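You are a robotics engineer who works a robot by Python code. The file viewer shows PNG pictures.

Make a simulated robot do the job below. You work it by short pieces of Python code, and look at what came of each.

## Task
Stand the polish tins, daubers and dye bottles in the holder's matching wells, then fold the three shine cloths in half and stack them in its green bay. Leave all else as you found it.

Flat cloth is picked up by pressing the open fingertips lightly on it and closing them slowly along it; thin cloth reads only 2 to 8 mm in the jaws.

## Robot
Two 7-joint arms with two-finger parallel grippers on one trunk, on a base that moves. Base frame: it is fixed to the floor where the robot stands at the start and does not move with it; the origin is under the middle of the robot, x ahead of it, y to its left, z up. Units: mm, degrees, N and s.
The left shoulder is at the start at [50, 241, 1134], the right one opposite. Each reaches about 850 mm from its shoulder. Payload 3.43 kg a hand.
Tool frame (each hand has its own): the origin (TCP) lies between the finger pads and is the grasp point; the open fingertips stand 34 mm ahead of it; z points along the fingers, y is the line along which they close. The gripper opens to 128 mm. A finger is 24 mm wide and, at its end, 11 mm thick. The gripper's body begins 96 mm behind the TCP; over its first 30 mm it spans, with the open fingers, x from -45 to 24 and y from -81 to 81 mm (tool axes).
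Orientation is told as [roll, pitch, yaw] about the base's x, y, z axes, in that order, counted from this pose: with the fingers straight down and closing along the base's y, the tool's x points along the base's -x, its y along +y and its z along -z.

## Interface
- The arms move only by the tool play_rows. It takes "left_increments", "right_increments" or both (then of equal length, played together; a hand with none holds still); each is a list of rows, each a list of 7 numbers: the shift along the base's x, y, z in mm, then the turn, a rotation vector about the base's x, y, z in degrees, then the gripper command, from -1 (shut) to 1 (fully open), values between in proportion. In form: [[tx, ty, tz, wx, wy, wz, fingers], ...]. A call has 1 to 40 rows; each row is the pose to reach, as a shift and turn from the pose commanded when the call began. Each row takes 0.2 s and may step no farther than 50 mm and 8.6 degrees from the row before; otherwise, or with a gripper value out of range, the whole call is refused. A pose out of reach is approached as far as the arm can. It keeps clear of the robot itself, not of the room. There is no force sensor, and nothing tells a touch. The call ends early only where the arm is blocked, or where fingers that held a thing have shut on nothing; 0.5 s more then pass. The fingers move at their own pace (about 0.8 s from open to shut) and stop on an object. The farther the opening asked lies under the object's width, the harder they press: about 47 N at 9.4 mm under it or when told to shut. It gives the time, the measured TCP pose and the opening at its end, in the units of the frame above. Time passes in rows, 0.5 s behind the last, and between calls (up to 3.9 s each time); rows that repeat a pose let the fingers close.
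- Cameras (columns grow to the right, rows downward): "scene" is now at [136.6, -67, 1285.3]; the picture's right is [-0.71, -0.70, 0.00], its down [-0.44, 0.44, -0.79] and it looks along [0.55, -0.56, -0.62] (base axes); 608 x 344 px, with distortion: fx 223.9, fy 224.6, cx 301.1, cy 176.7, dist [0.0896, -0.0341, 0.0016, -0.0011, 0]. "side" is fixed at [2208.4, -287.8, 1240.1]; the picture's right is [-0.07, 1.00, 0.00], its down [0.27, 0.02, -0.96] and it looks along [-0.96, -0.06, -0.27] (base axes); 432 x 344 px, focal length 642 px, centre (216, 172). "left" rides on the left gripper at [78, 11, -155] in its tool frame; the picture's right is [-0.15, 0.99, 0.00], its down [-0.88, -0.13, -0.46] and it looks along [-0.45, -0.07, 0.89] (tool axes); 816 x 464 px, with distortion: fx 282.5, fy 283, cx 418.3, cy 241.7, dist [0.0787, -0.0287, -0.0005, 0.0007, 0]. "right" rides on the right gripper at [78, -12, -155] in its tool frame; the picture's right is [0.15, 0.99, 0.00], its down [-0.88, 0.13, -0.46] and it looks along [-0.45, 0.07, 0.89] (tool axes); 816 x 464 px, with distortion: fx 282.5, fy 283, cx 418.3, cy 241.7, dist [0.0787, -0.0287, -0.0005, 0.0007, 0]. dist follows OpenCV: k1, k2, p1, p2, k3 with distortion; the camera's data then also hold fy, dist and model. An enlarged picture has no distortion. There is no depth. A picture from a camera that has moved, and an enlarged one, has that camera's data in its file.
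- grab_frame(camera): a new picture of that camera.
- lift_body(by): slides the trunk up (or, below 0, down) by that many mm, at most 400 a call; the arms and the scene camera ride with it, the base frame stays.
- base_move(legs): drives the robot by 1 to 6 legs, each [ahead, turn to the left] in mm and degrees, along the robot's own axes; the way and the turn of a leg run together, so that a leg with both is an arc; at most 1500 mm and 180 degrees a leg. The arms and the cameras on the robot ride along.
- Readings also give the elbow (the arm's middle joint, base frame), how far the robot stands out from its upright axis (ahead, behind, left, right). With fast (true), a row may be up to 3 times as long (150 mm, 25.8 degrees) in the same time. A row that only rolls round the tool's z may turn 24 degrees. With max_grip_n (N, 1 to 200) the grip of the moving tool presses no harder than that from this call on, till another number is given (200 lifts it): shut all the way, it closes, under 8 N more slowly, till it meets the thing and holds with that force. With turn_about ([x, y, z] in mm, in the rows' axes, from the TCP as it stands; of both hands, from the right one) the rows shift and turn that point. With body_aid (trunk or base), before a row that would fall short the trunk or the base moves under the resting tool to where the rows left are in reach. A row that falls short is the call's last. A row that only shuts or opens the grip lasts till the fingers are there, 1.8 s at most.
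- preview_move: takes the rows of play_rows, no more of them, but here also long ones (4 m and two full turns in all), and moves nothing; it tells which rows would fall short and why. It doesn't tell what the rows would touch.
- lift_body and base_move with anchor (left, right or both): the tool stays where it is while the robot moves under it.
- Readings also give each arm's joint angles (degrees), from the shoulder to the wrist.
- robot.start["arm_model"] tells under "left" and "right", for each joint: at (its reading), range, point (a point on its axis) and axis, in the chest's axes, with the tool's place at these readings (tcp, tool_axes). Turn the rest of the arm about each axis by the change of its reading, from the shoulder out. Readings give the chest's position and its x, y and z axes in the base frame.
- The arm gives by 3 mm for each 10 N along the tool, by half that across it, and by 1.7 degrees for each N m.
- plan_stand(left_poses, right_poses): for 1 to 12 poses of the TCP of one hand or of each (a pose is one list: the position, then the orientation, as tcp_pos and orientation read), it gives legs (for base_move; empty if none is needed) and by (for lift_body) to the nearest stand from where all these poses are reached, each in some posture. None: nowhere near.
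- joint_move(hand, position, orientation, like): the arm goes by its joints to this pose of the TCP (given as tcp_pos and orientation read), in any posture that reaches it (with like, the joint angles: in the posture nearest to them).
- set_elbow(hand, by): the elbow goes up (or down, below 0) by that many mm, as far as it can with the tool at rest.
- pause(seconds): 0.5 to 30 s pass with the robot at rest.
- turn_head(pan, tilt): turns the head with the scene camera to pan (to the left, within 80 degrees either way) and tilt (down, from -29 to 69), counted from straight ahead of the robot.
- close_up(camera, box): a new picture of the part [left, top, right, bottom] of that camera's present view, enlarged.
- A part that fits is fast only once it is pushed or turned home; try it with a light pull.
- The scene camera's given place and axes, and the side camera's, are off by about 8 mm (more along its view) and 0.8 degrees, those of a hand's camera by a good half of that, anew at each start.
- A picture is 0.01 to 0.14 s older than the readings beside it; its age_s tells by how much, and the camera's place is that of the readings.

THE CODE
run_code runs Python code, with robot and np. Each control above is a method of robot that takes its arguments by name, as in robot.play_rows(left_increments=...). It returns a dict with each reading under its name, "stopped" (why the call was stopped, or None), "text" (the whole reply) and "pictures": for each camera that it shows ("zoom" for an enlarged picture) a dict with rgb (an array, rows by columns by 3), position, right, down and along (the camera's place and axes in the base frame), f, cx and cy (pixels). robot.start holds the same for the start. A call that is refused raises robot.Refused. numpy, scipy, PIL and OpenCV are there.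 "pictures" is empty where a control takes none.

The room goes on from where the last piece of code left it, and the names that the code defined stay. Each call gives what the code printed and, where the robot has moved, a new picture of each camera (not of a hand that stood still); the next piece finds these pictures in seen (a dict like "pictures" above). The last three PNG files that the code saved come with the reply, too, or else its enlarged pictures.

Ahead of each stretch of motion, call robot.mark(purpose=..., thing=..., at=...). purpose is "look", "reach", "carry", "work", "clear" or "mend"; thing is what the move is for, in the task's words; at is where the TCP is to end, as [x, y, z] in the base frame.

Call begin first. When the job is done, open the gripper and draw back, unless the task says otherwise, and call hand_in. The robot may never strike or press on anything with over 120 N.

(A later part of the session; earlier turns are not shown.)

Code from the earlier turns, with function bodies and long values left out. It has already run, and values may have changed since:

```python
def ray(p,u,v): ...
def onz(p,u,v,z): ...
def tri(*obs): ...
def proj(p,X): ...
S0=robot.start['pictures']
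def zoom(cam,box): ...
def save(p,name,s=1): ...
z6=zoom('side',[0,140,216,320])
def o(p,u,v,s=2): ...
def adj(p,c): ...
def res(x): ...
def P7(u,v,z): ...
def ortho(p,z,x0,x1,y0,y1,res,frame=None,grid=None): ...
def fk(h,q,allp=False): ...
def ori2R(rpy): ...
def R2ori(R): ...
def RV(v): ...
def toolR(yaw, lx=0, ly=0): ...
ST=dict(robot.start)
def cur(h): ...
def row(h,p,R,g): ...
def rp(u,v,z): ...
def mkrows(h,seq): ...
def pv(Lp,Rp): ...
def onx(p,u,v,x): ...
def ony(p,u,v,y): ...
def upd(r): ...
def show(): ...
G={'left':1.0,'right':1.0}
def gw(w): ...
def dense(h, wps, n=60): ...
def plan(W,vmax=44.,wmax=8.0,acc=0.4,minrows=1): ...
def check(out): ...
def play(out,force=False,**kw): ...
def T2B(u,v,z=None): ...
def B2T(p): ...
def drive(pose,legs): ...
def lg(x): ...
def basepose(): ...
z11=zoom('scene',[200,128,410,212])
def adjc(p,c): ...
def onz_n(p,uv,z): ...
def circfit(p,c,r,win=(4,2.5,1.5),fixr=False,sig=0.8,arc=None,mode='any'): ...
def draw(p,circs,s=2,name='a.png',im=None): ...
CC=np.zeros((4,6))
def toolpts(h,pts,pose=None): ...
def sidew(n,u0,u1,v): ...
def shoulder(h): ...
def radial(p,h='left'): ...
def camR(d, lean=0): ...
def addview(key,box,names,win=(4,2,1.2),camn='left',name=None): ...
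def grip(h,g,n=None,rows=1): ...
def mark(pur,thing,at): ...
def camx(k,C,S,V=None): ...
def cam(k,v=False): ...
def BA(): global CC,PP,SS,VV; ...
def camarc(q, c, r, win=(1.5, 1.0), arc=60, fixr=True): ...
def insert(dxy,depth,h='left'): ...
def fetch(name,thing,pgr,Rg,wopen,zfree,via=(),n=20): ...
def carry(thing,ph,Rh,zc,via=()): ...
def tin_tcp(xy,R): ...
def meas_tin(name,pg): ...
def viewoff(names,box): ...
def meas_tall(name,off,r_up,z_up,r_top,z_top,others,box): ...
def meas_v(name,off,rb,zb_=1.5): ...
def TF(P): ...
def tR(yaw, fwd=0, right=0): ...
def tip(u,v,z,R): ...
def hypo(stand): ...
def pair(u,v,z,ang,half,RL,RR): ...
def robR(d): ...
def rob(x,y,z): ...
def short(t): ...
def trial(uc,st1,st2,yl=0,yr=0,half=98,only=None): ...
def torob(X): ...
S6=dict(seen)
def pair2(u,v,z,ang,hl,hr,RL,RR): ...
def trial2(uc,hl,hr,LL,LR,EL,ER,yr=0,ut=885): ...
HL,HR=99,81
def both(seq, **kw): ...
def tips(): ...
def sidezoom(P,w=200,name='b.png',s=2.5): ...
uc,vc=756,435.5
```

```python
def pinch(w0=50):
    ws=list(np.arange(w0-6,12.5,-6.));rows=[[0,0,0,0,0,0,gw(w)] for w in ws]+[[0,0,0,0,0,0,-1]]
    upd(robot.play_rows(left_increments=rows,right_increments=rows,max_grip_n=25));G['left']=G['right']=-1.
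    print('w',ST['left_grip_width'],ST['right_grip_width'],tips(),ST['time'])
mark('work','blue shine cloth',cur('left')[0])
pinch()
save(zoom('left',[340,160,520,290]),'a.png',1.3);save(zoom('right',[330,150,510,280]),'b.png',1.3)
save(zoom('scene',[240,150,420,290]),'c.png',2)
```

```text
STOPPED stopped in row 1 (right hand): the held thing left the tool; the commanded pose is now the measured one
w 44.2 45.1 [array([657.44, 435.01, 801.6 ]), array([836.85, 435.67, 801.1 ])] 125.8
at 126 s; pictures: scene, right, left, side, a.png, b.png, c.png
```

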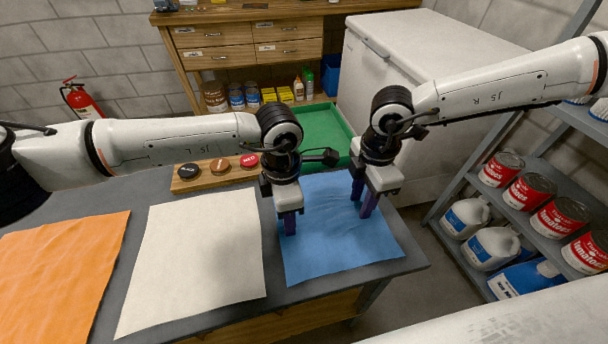

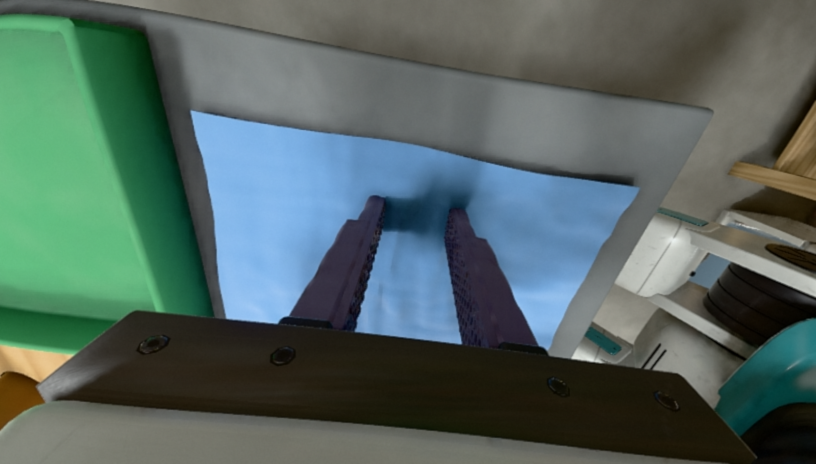

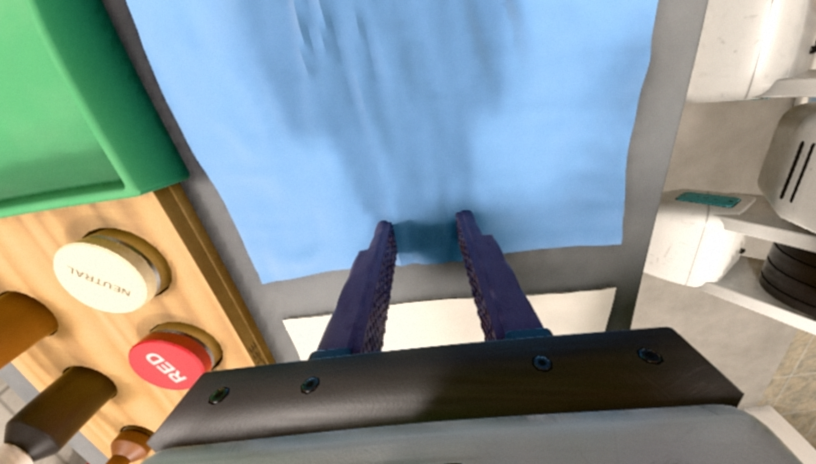

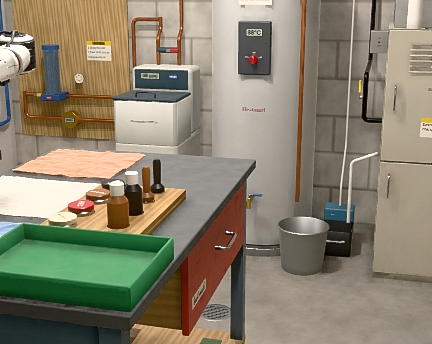

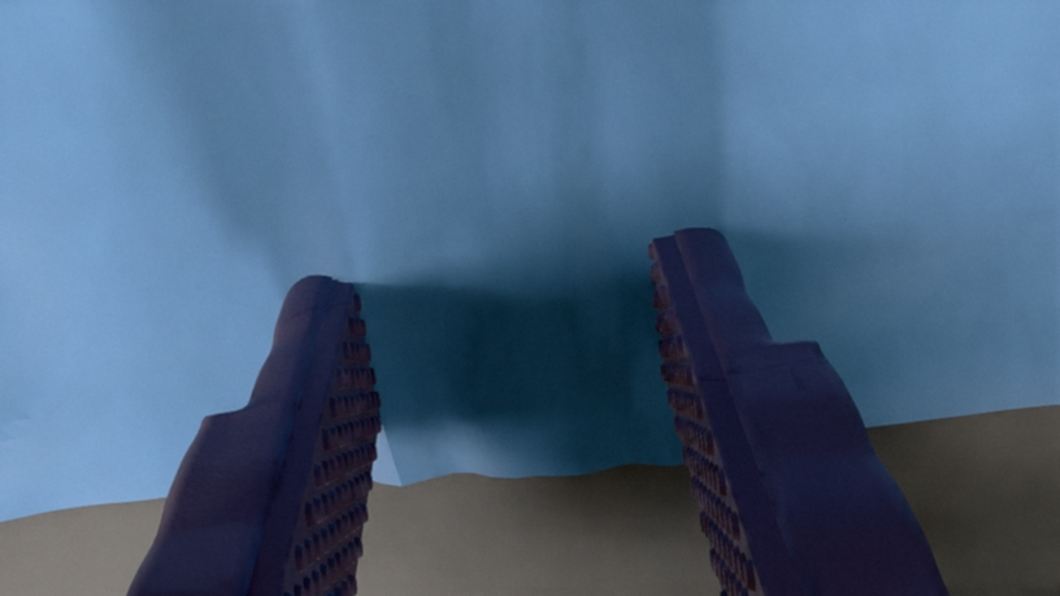

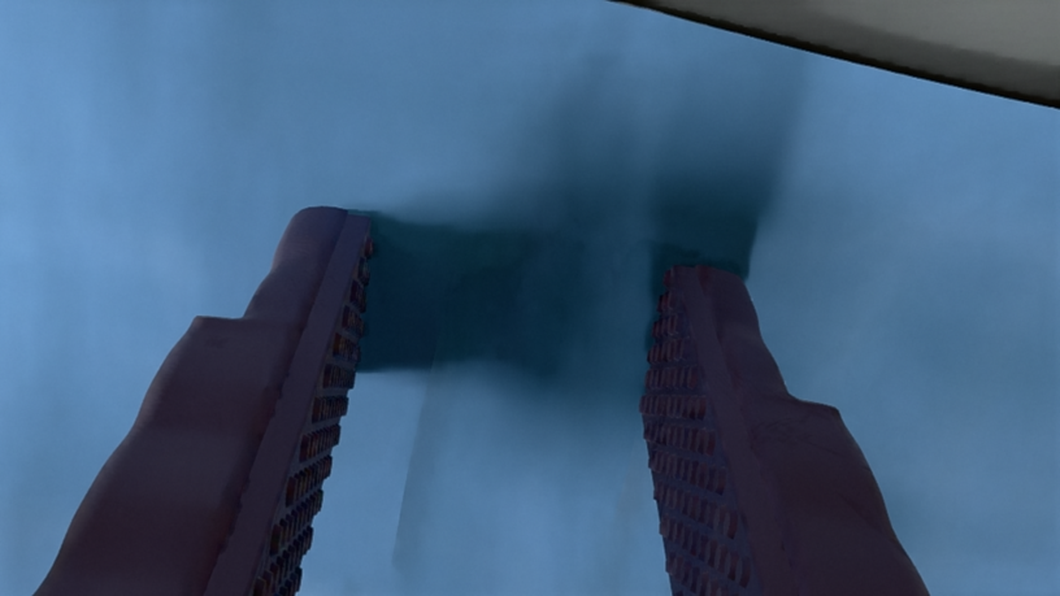

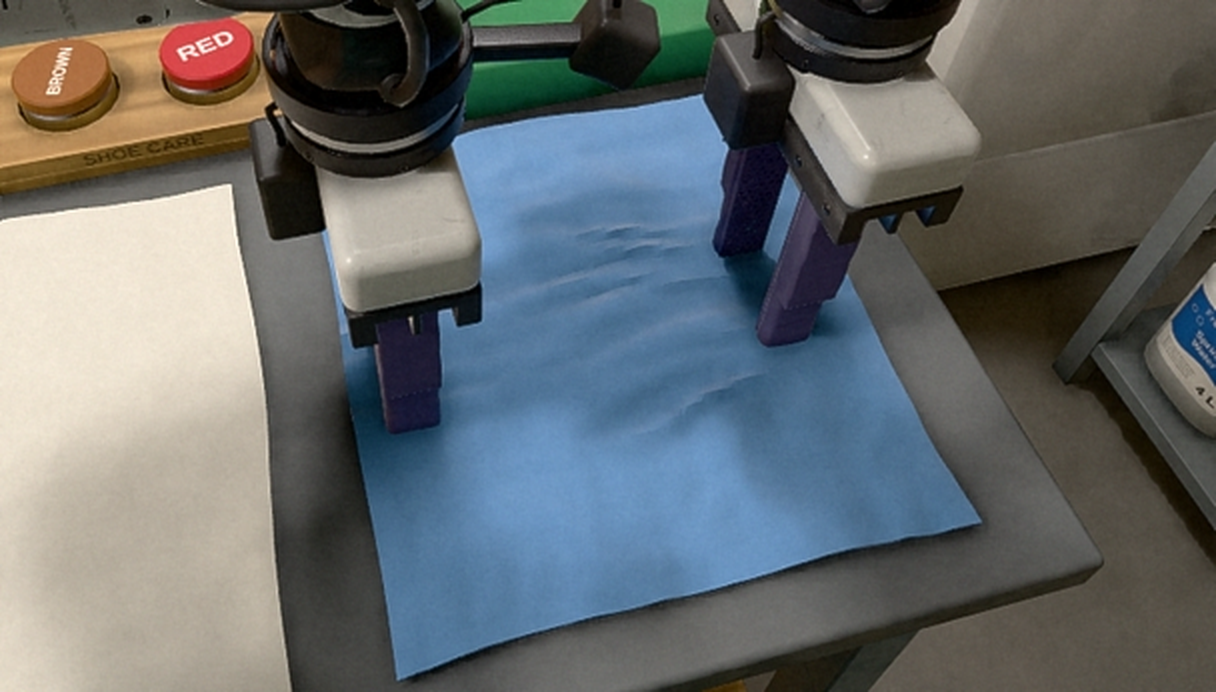

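```python
def pinch(w0=50,dz=0):
    ws=list(np.arange(w0-6,12.5,-6.));rows=([[0,0,dz,0,0,0,gw(w0)]] if dz else [])+[[0,0,dz,0,0,0,gw(w)] for w in ws]+[[0,0,dz,0,0,0,-1]]
    r=upd(robot.play_rows(left_increments=rows,right_increments=rows,max_grip_n=25));G['left']=G['right']=-1.
    print('w',ST['left_grip_width'],ST['right_grip_width'],tips(),ST['time']);return r
pinch(44,-2.5)
save(zoom('left',[340,160,520,290]),'a.png',1.3);save(zoom('right',[330,150,510,280]),'b.png',1.3)
save(zoom('scene',[240,150,420,290]),'c.png',2)
```

```text
w 2.0 2.0 [array([658.1 , 436.21, 801.4 ]), array([836.48, 435.45, 801.  ])] 129.3
at 129 s; pictures: scene, right, left, side, a.png, b.png, c.png
```

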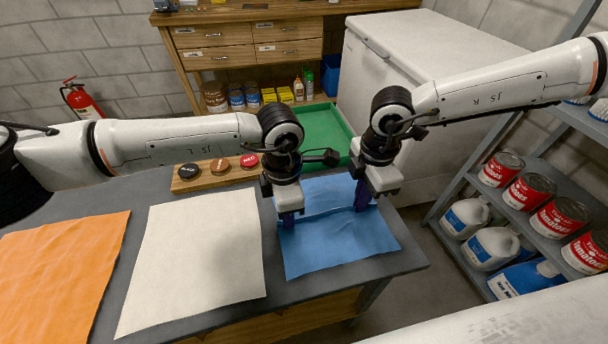

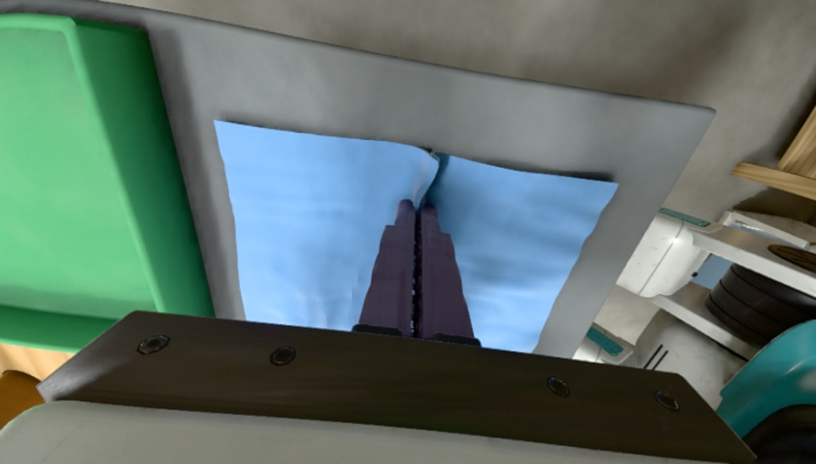

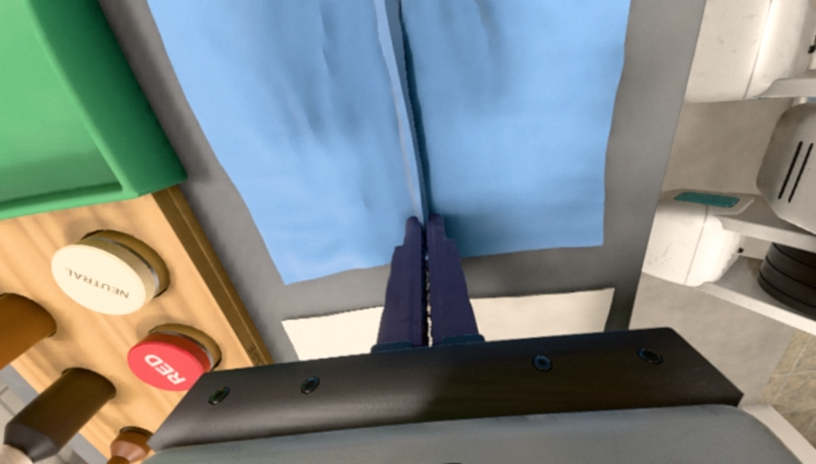

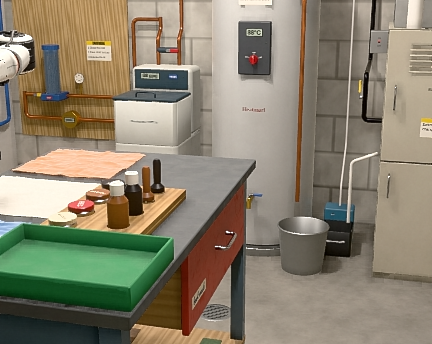

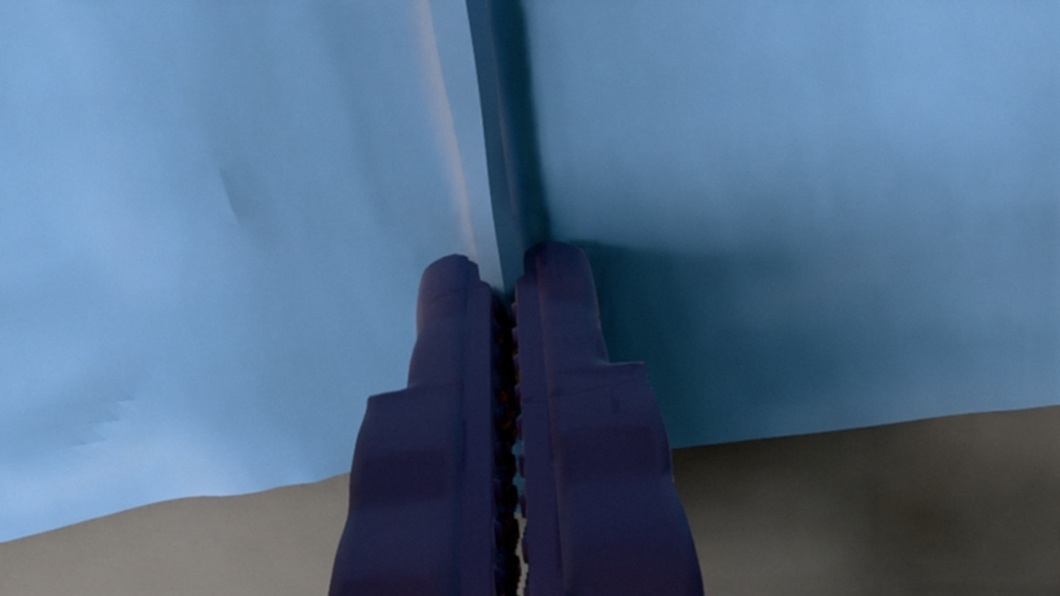

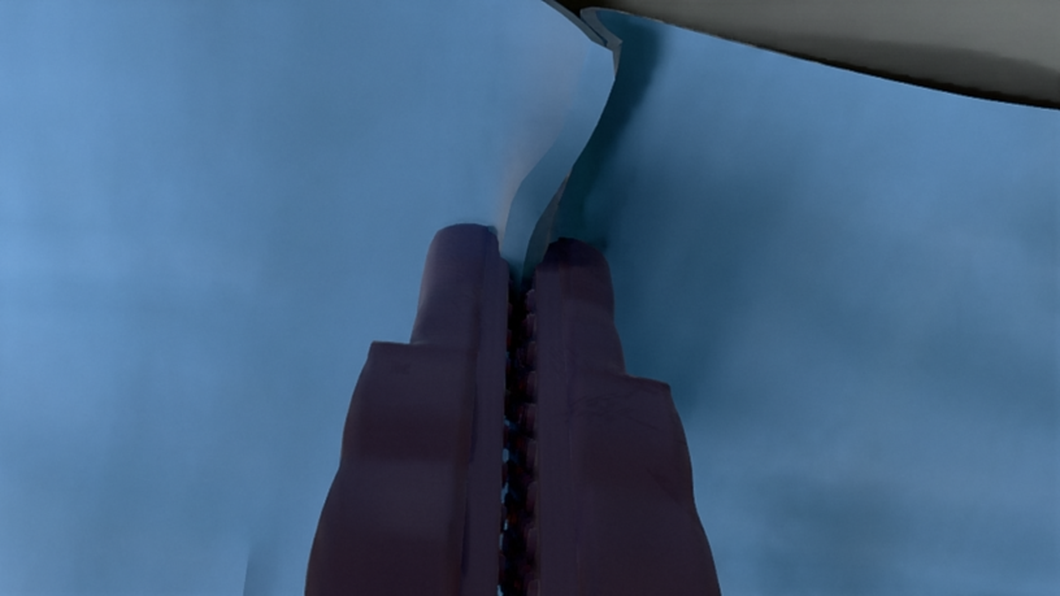

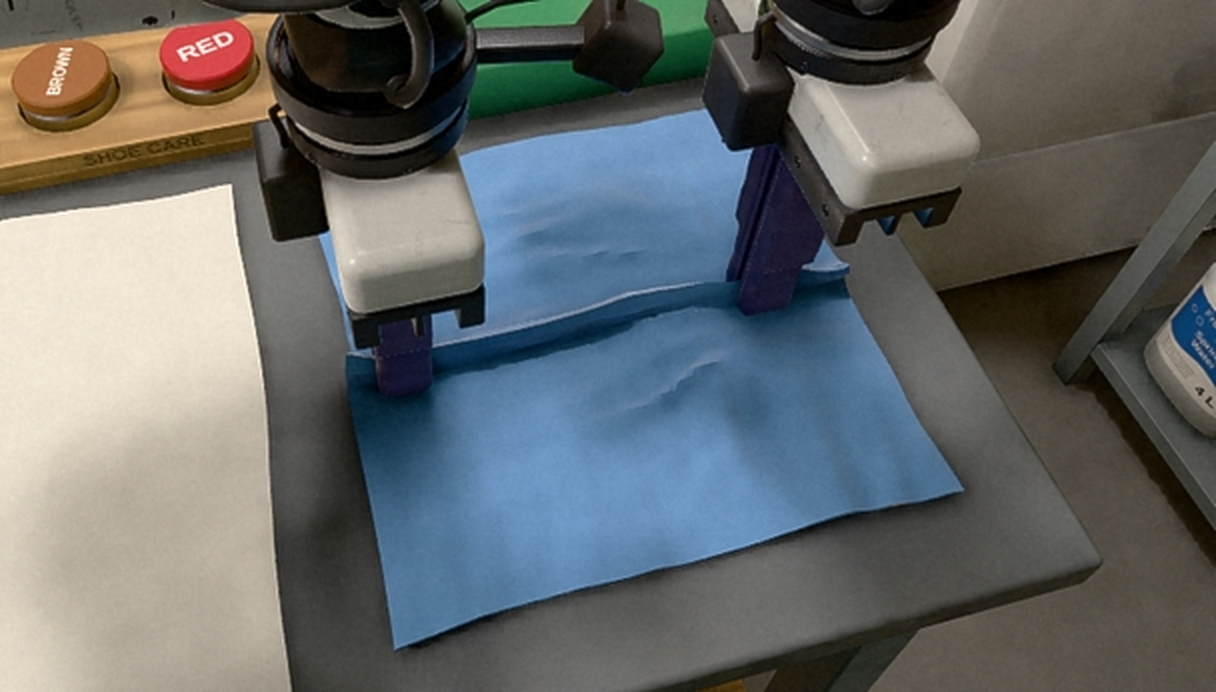

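```python
mark('work','blue shine cloth',T2B(uc-HL,vc,1009))
play(both([(*pair2(uc,vc,975,0,HL,HR,tR(0),tR(0)),dict())],vmax=28,acc=0.3))
print(tips())
save(zoom('scene',[220,130,460,330]),'c.png',2)
```

```text
left rows 9 err [ 0.2   0.98 -2.3 ] deg 0.25 w 2.4
right rows 9 err [ 0.35 -0.38 -2.2 ] deg 0.22 w 2.2
[array([657.07, 434.44, 972.7 ]), array([837.3 , 435.87, 972.8 ])]
at 132 s; pictures: scene, right, left, side, c.png
```

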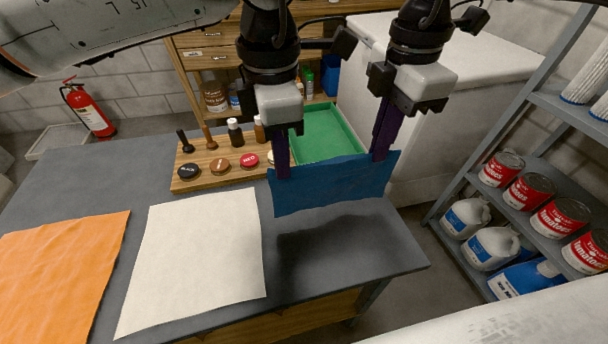

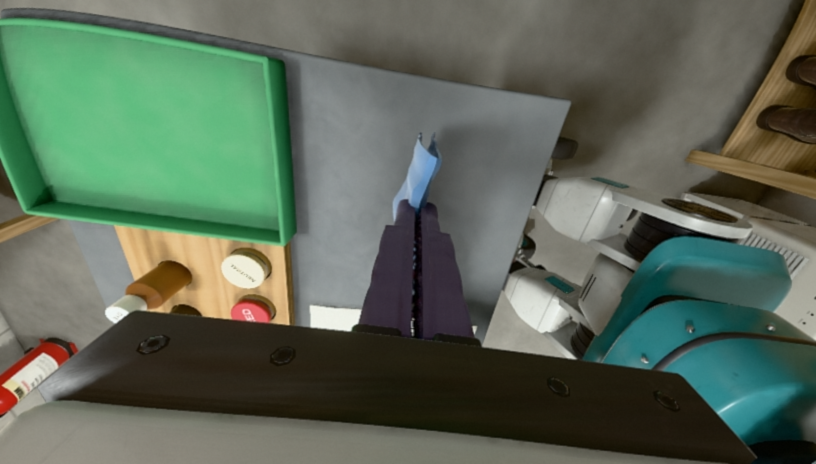

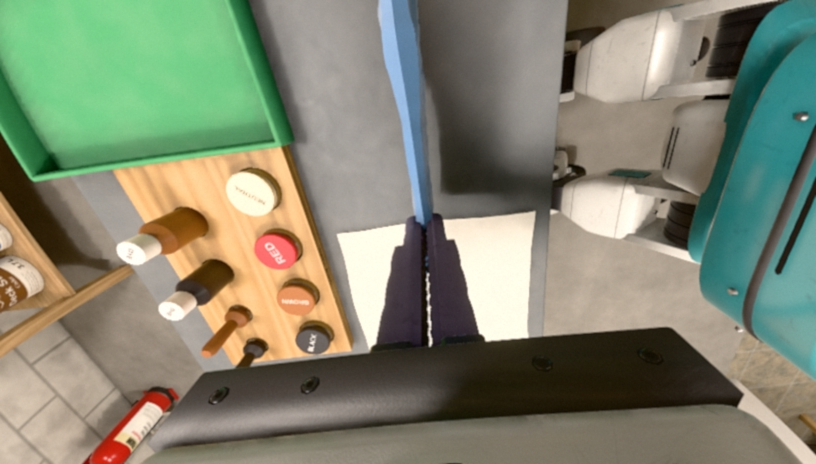

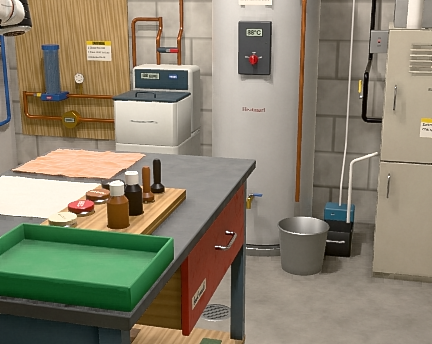

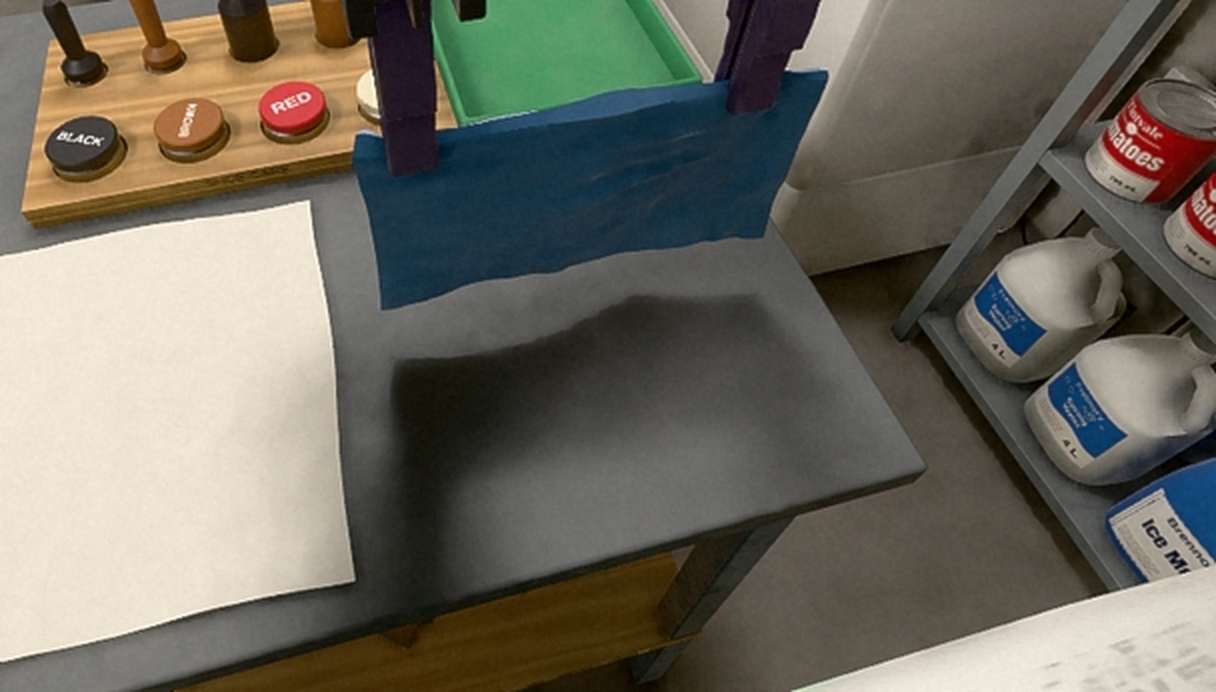

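```python
from scipy.interpolate import PchipInterpolator
def cpose(k):
    u,v,z,ang,lf,lr,rf,rr,yr,du,dz,sq=k
    a,b=pair2(u,v,z,ang,HL-sq/2,HR-sq/2,tR(ang,lf,lr),tR(ang+yr,rf,rr))
    return (a[0]+np.r_[T2B(du,0)-T2B(0,0),dz],a[1]),b
def cpath(keys,n=6,t=None,v=None,**kw):
    keys=np.array(keys,float);t=np.arange(len(keys)) if t is None else np.array(t,float);f=PchipInterpolator(t,keys)
    ss=np.linspace(t[0],t[-1],n*(len(keys)-1)+1)[1:]
    return both([(*cpose(f(s)),dict(v=1 if v is None else float(np.interp(s,t,v)))) for s in ss],**kw)
#        u    v    z   ang lf lr rf  rr yr du dz sq
K0=[uc,vc,973,0,0,0,0,0,0,0,0,0]
K1=[810,290,975,45,12,18,15,-7,0,0,0,2]
K2=[884,145,965,90,26,36,32,-12,0,-7,0,3]
out=cpath([K0,K1,K2],vmax=36,wmax=7.5,acc=0.2);print(check(out),len(out['left']))
mark('carry','blue shine cloth',cpose(K2)[0][0])
play(out);print(tips())
qs1=sidezoom(T2B(860,145,900),260,'b.png',2.7)
save(zoom('scene',[250,70,400,190]),'c.png',2)
```

```text
every row is in reach 18
left rows 18 err [-1.55  1.89 -0.89] deg 0.21 w 2.4
right rows 18 err [-0.47 -0.19 -1.03] deg 0.17 w 2.2
[array([875.05, 240.83, 964.12]), array([883.66,  65.73, 963.98])]
at 137 s; pictures: scene, right, left, side, b.png, c.png
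```

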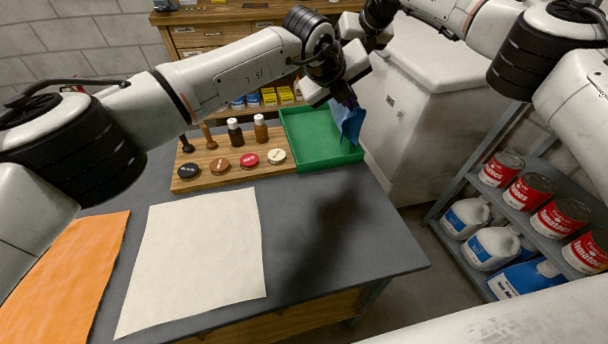

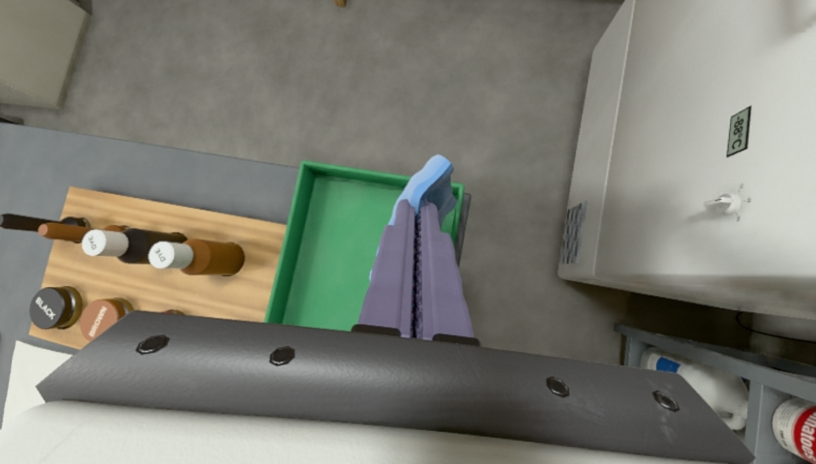

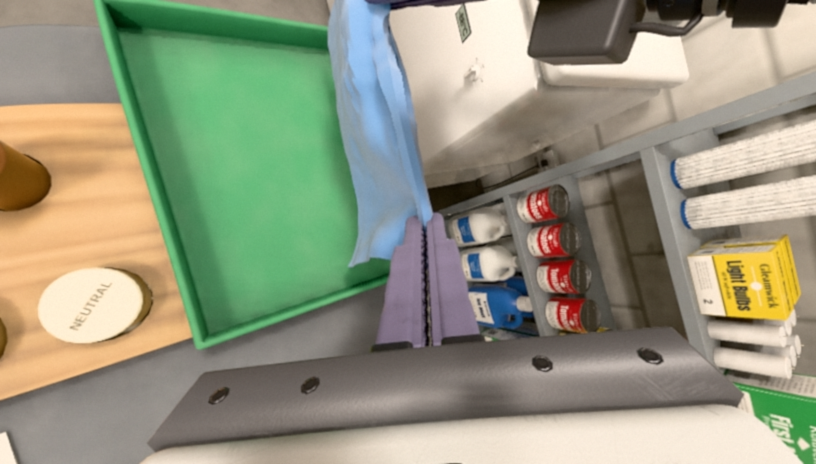

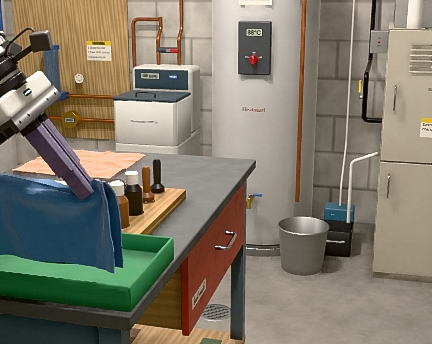

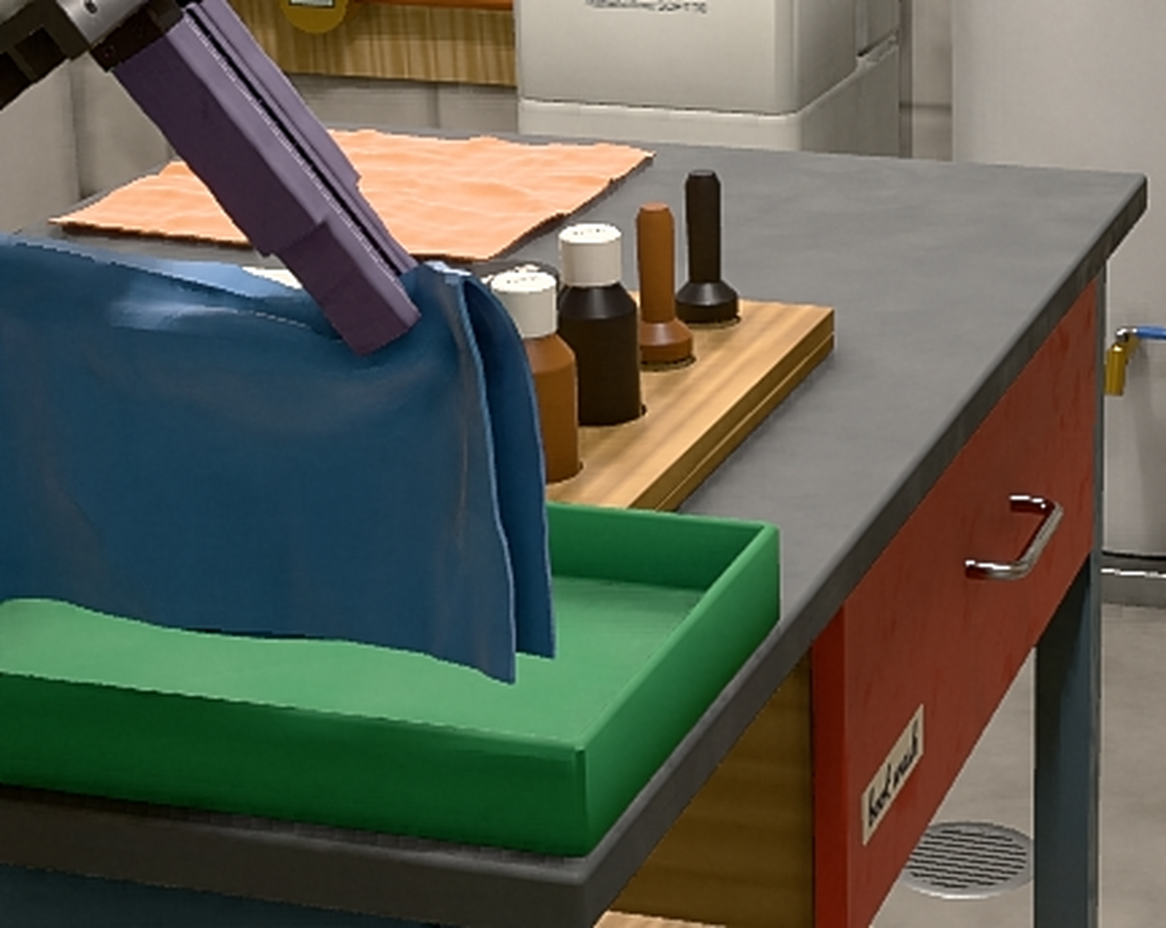

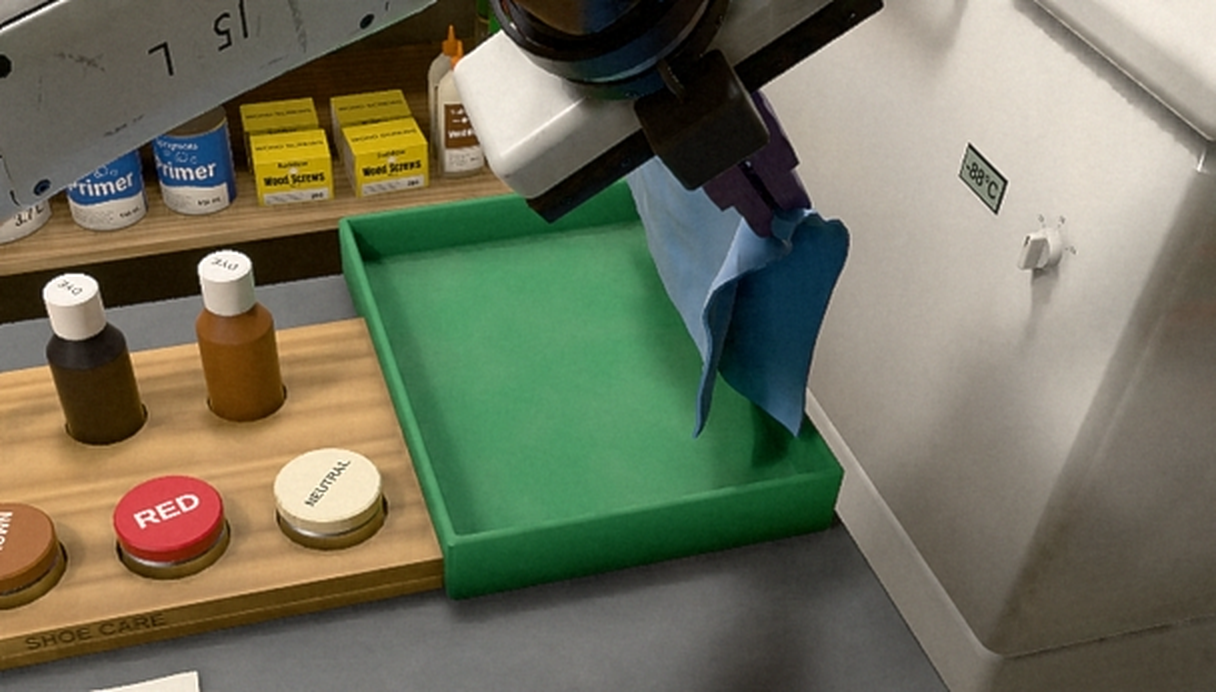

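```python
S7=dict(seen);zc=adjc(zoom('scene',[250,70,400,190]),CC[0]);l7=adjc(S7['left'],CC[2]);r7=adjc(S7['right'],CC[3])
def onT(p,u,v,axis,val):
    o_,d=ray(p,u,v);a=B2T(o_);b=B2T(o_+100*d);t=(val-a[axis])/(b[axis]-a[axis]);return a+t*(b-a)
X,e=tri(o(zc,697,437,2),(l7,349,266));print('near-left',B2T(X),e)
for z in(840,850):print('near-right',onT(*o(zc,797,436,2),2,z))
for n,uv,uu in(('far+',(513,683),893),('far-',(555,658),872),('mid',(250,636),885),('mid',(30,600),885),('tipR',(392,340),897),('rimcorner',(583,745),912),('top far',(450,268),893)):print(n,onT(*o(qs1,*uv,2.7),0,uu))
print('bay corners',[onT(*o(zc,*uv,2),2,837) for uv in((449,540),(843,474),(340,218))])
save(zoom('left',[250,0,520,300]),'a.png',1.5);save(zoom('right',[330,130,520,300]),'b.png',1.5)
```

```text
near-left [847.08 256.1  845.97] [1.0, 1.0]
near-right [897.03 261.4  840.  ]
near-right [890.62 271.92 850.  ]
far+ [893.    30.19 847.95]
far- [872.    24.44 848.24]
mid [885.   128.2  850.06]
mid [885.   210.64 854.13]
tipR [897.    63.83 962.7 ]
rimcorner [912.    -1.42 838.85]
top far [893.    44.63 986.51]
bay corners [array([714.89, 286.33, 837.  ]), array([909.1 , 289.86, 837.  ]), array([714.21,   2.66, 837.  ])]
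at 137 s; pictures: a.png, b.png
```

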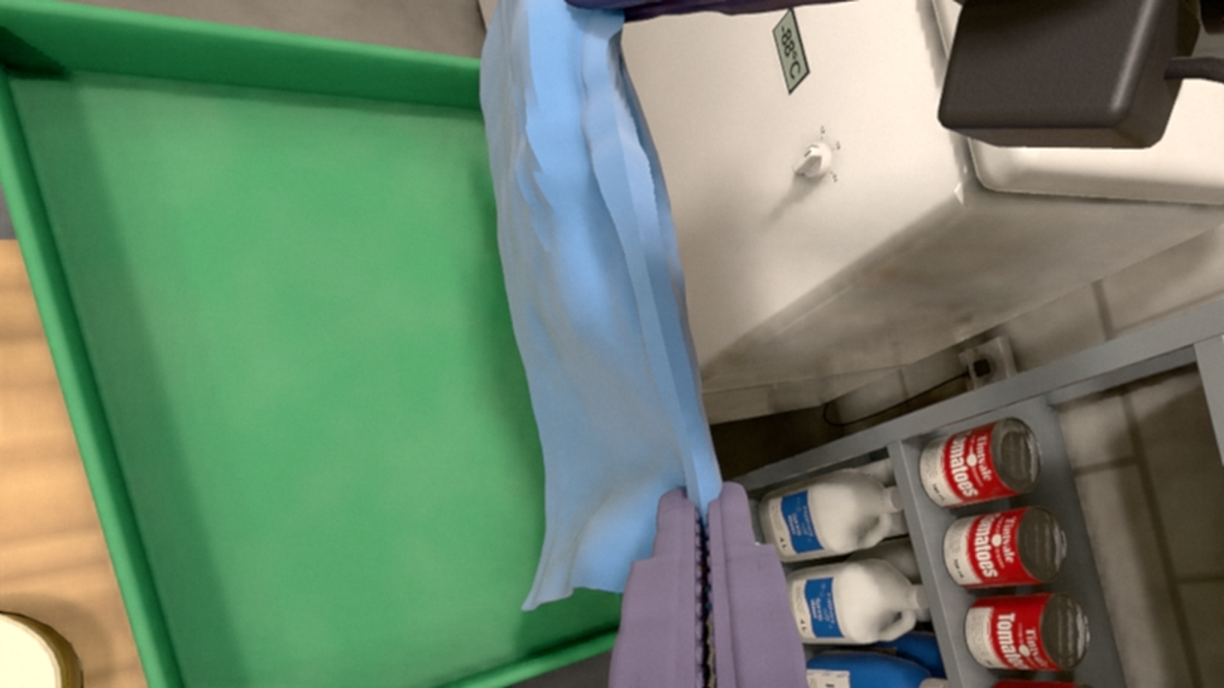

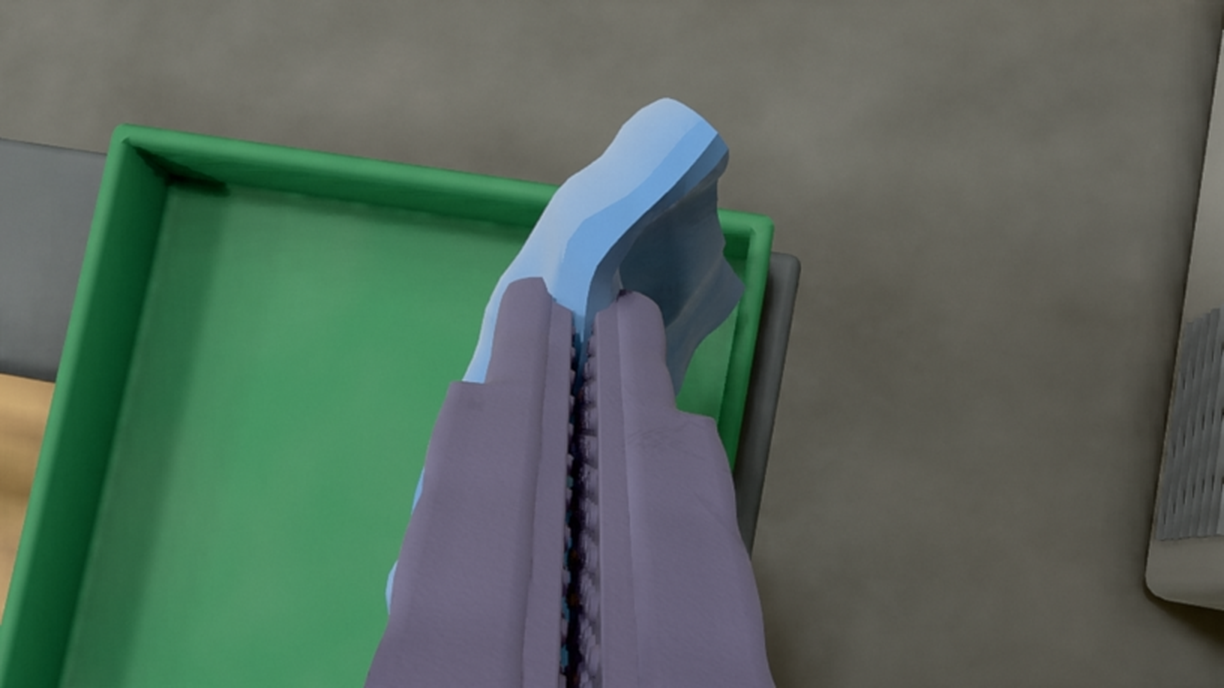

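```python
zl=adjc(zoom('left',[250,0,520,300]),CC[2]);zr_=adjc(zoom('right',[330,130,520,300]),CC[3])
X,e=tri(o(zr_,168,180,1.5),o(zc,366,262,2),o(zl,18,78,1.5));print('floor corner',B2T(X),e)
K3=[886,144,941,90,25,41,32,-12,0,-2,0,3]
K4=[897,144,930,90,24,45,33,-12,0,3,0,3]
K5=[890,144,919,90,24,44,33,-12,0,2,0,3]
K6=[845,144,913,90,21,38,32,-9,0,0,0,3]
K7=[800,144,868,90,18,32,32,-4,0,0,0,2]
K8=[757,144,821,90,15,27,32,2,0,0,0,2]
out=cpath([K2,K3,K4,K5,K6,K7,K8],n=4,vmax=20,wmax=4,acc=0.3);print(check(out),len(out['left']))
```

```text
floor corner [724.13   8.36 810.64] [5.7, 3.5, 2.4]
every row is in reach 15
at 137 s; pictures: scene, side, 246_zoom.png, 247_zoom.png
```

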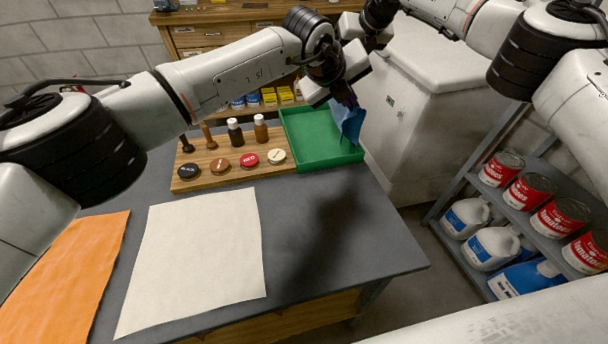

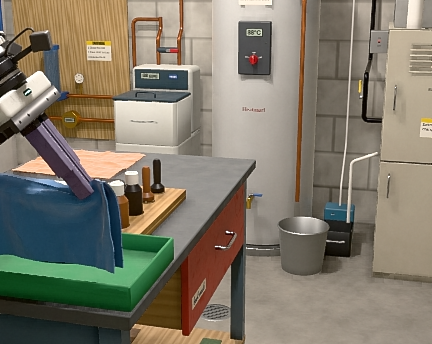

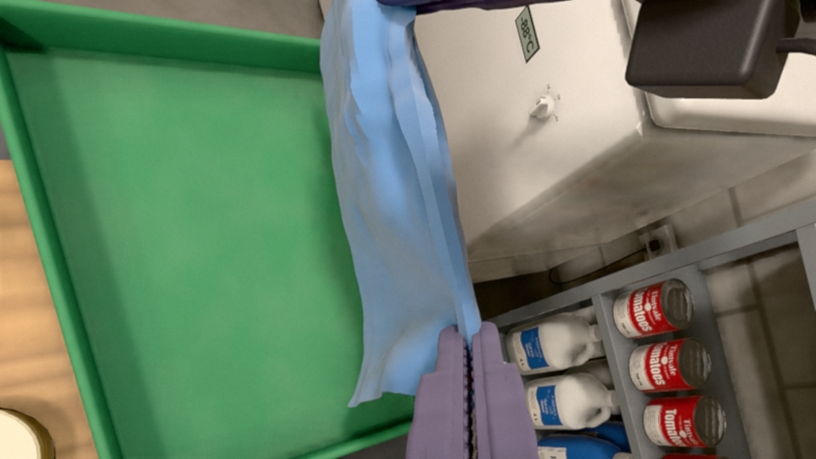

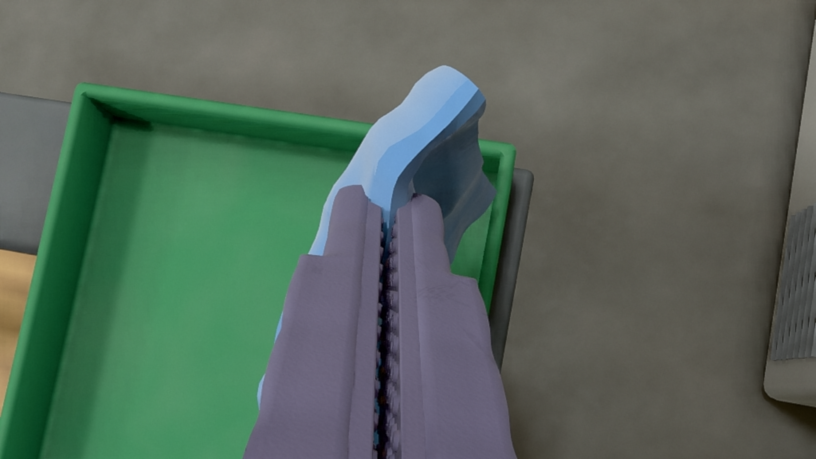

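```python
q6=adjc(z6,CC[1])
for n,uv in(('floor a',(120,472)),('floor b',(750,538)),('floor m',(430,505)),('rim in a',(113,405)),('rim in b',(812,472)),('rim out',(430,428))):print(n,onT(*o(q6,*uv,2.5),0,718.5))
for n,uv in(('outer bottom',(628,822)),('outer top',(622,706))):print(n,onT(*o(q6,*uv,2.5),0,912))
q11=adjc(z11,CC[0])
for n,uv in(('floor',(1150,226)),('rim in',(1150,177))):print(n,onT(*o(q11,*uv,2.5),1,3))
for n,uv in(('floor',(1310,400)),('rim in',(1338,370))):print(n,onT(*o(q11,*uv,2.5),0,906))
```

```text
floor a [718.5  282.83 808.68]
floor b [718.5   29.24 808.72]
floor m [718.5  154.54 808.49]
rim in a [718.5  283.3  835.69]
rim in b [718.5    5.13 836.51]
rim out [718.5  152.71 838.98]
outer bottom [912.    -2.14 799.56]
outer top [912.    -1.77 837.46]
floor [863.02   3.   805.42]
rim in [858.4    3.   834.46]
floor [906.   150.83 810.54]
rim in [906.   169.47 842.07]
at 137 s; pictures: none, as the robot has not moved
```

```python
K3=[886,144,942,90,25,41,32,-12,0,-2,0,3]
K4=[897,144,932,90,24,45,33,-12,0,3,0,3]
K5=[890,144,921.5,90,24,44,33,-12,0,2,0,3]
K6=[845,144,915.5,90,21,38,32,-9,0,0,0,3]
K7=[800,144,870,90,18,32,32,-4,0,0,0,2]
K8=[759,144,823.5,90,15,27,32,2,0,0,0,2]
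out=cpath([K2,K3,K4,K5,K6,K7,K8],n=4,vmax=16,wmax=4,acc=0.3,t=[0,1,1.7,2.4,4,6,8])
mark('carry','blue shine cloth',cpose(K8)[0][0])
play(out);print(tips())
qs1=sidezoom(T2B(820,145,840),230,'b.png',2.7)
save(zoom('scene',[250,80,400,190]),'c.png',2)
```

```text
left rows 18 err [ 0.34 -0.    0.82] deg 0.4 w 2.4
right rows 18 err [-0.19 -0.06  0.89] deg 0.28 w 2.2
[array([759.42, 241.88, 824.38]), array([758.69,  64.03, 824.42])]
at 141 s; pictures: scene, right, left, side, b.png, c.png
```

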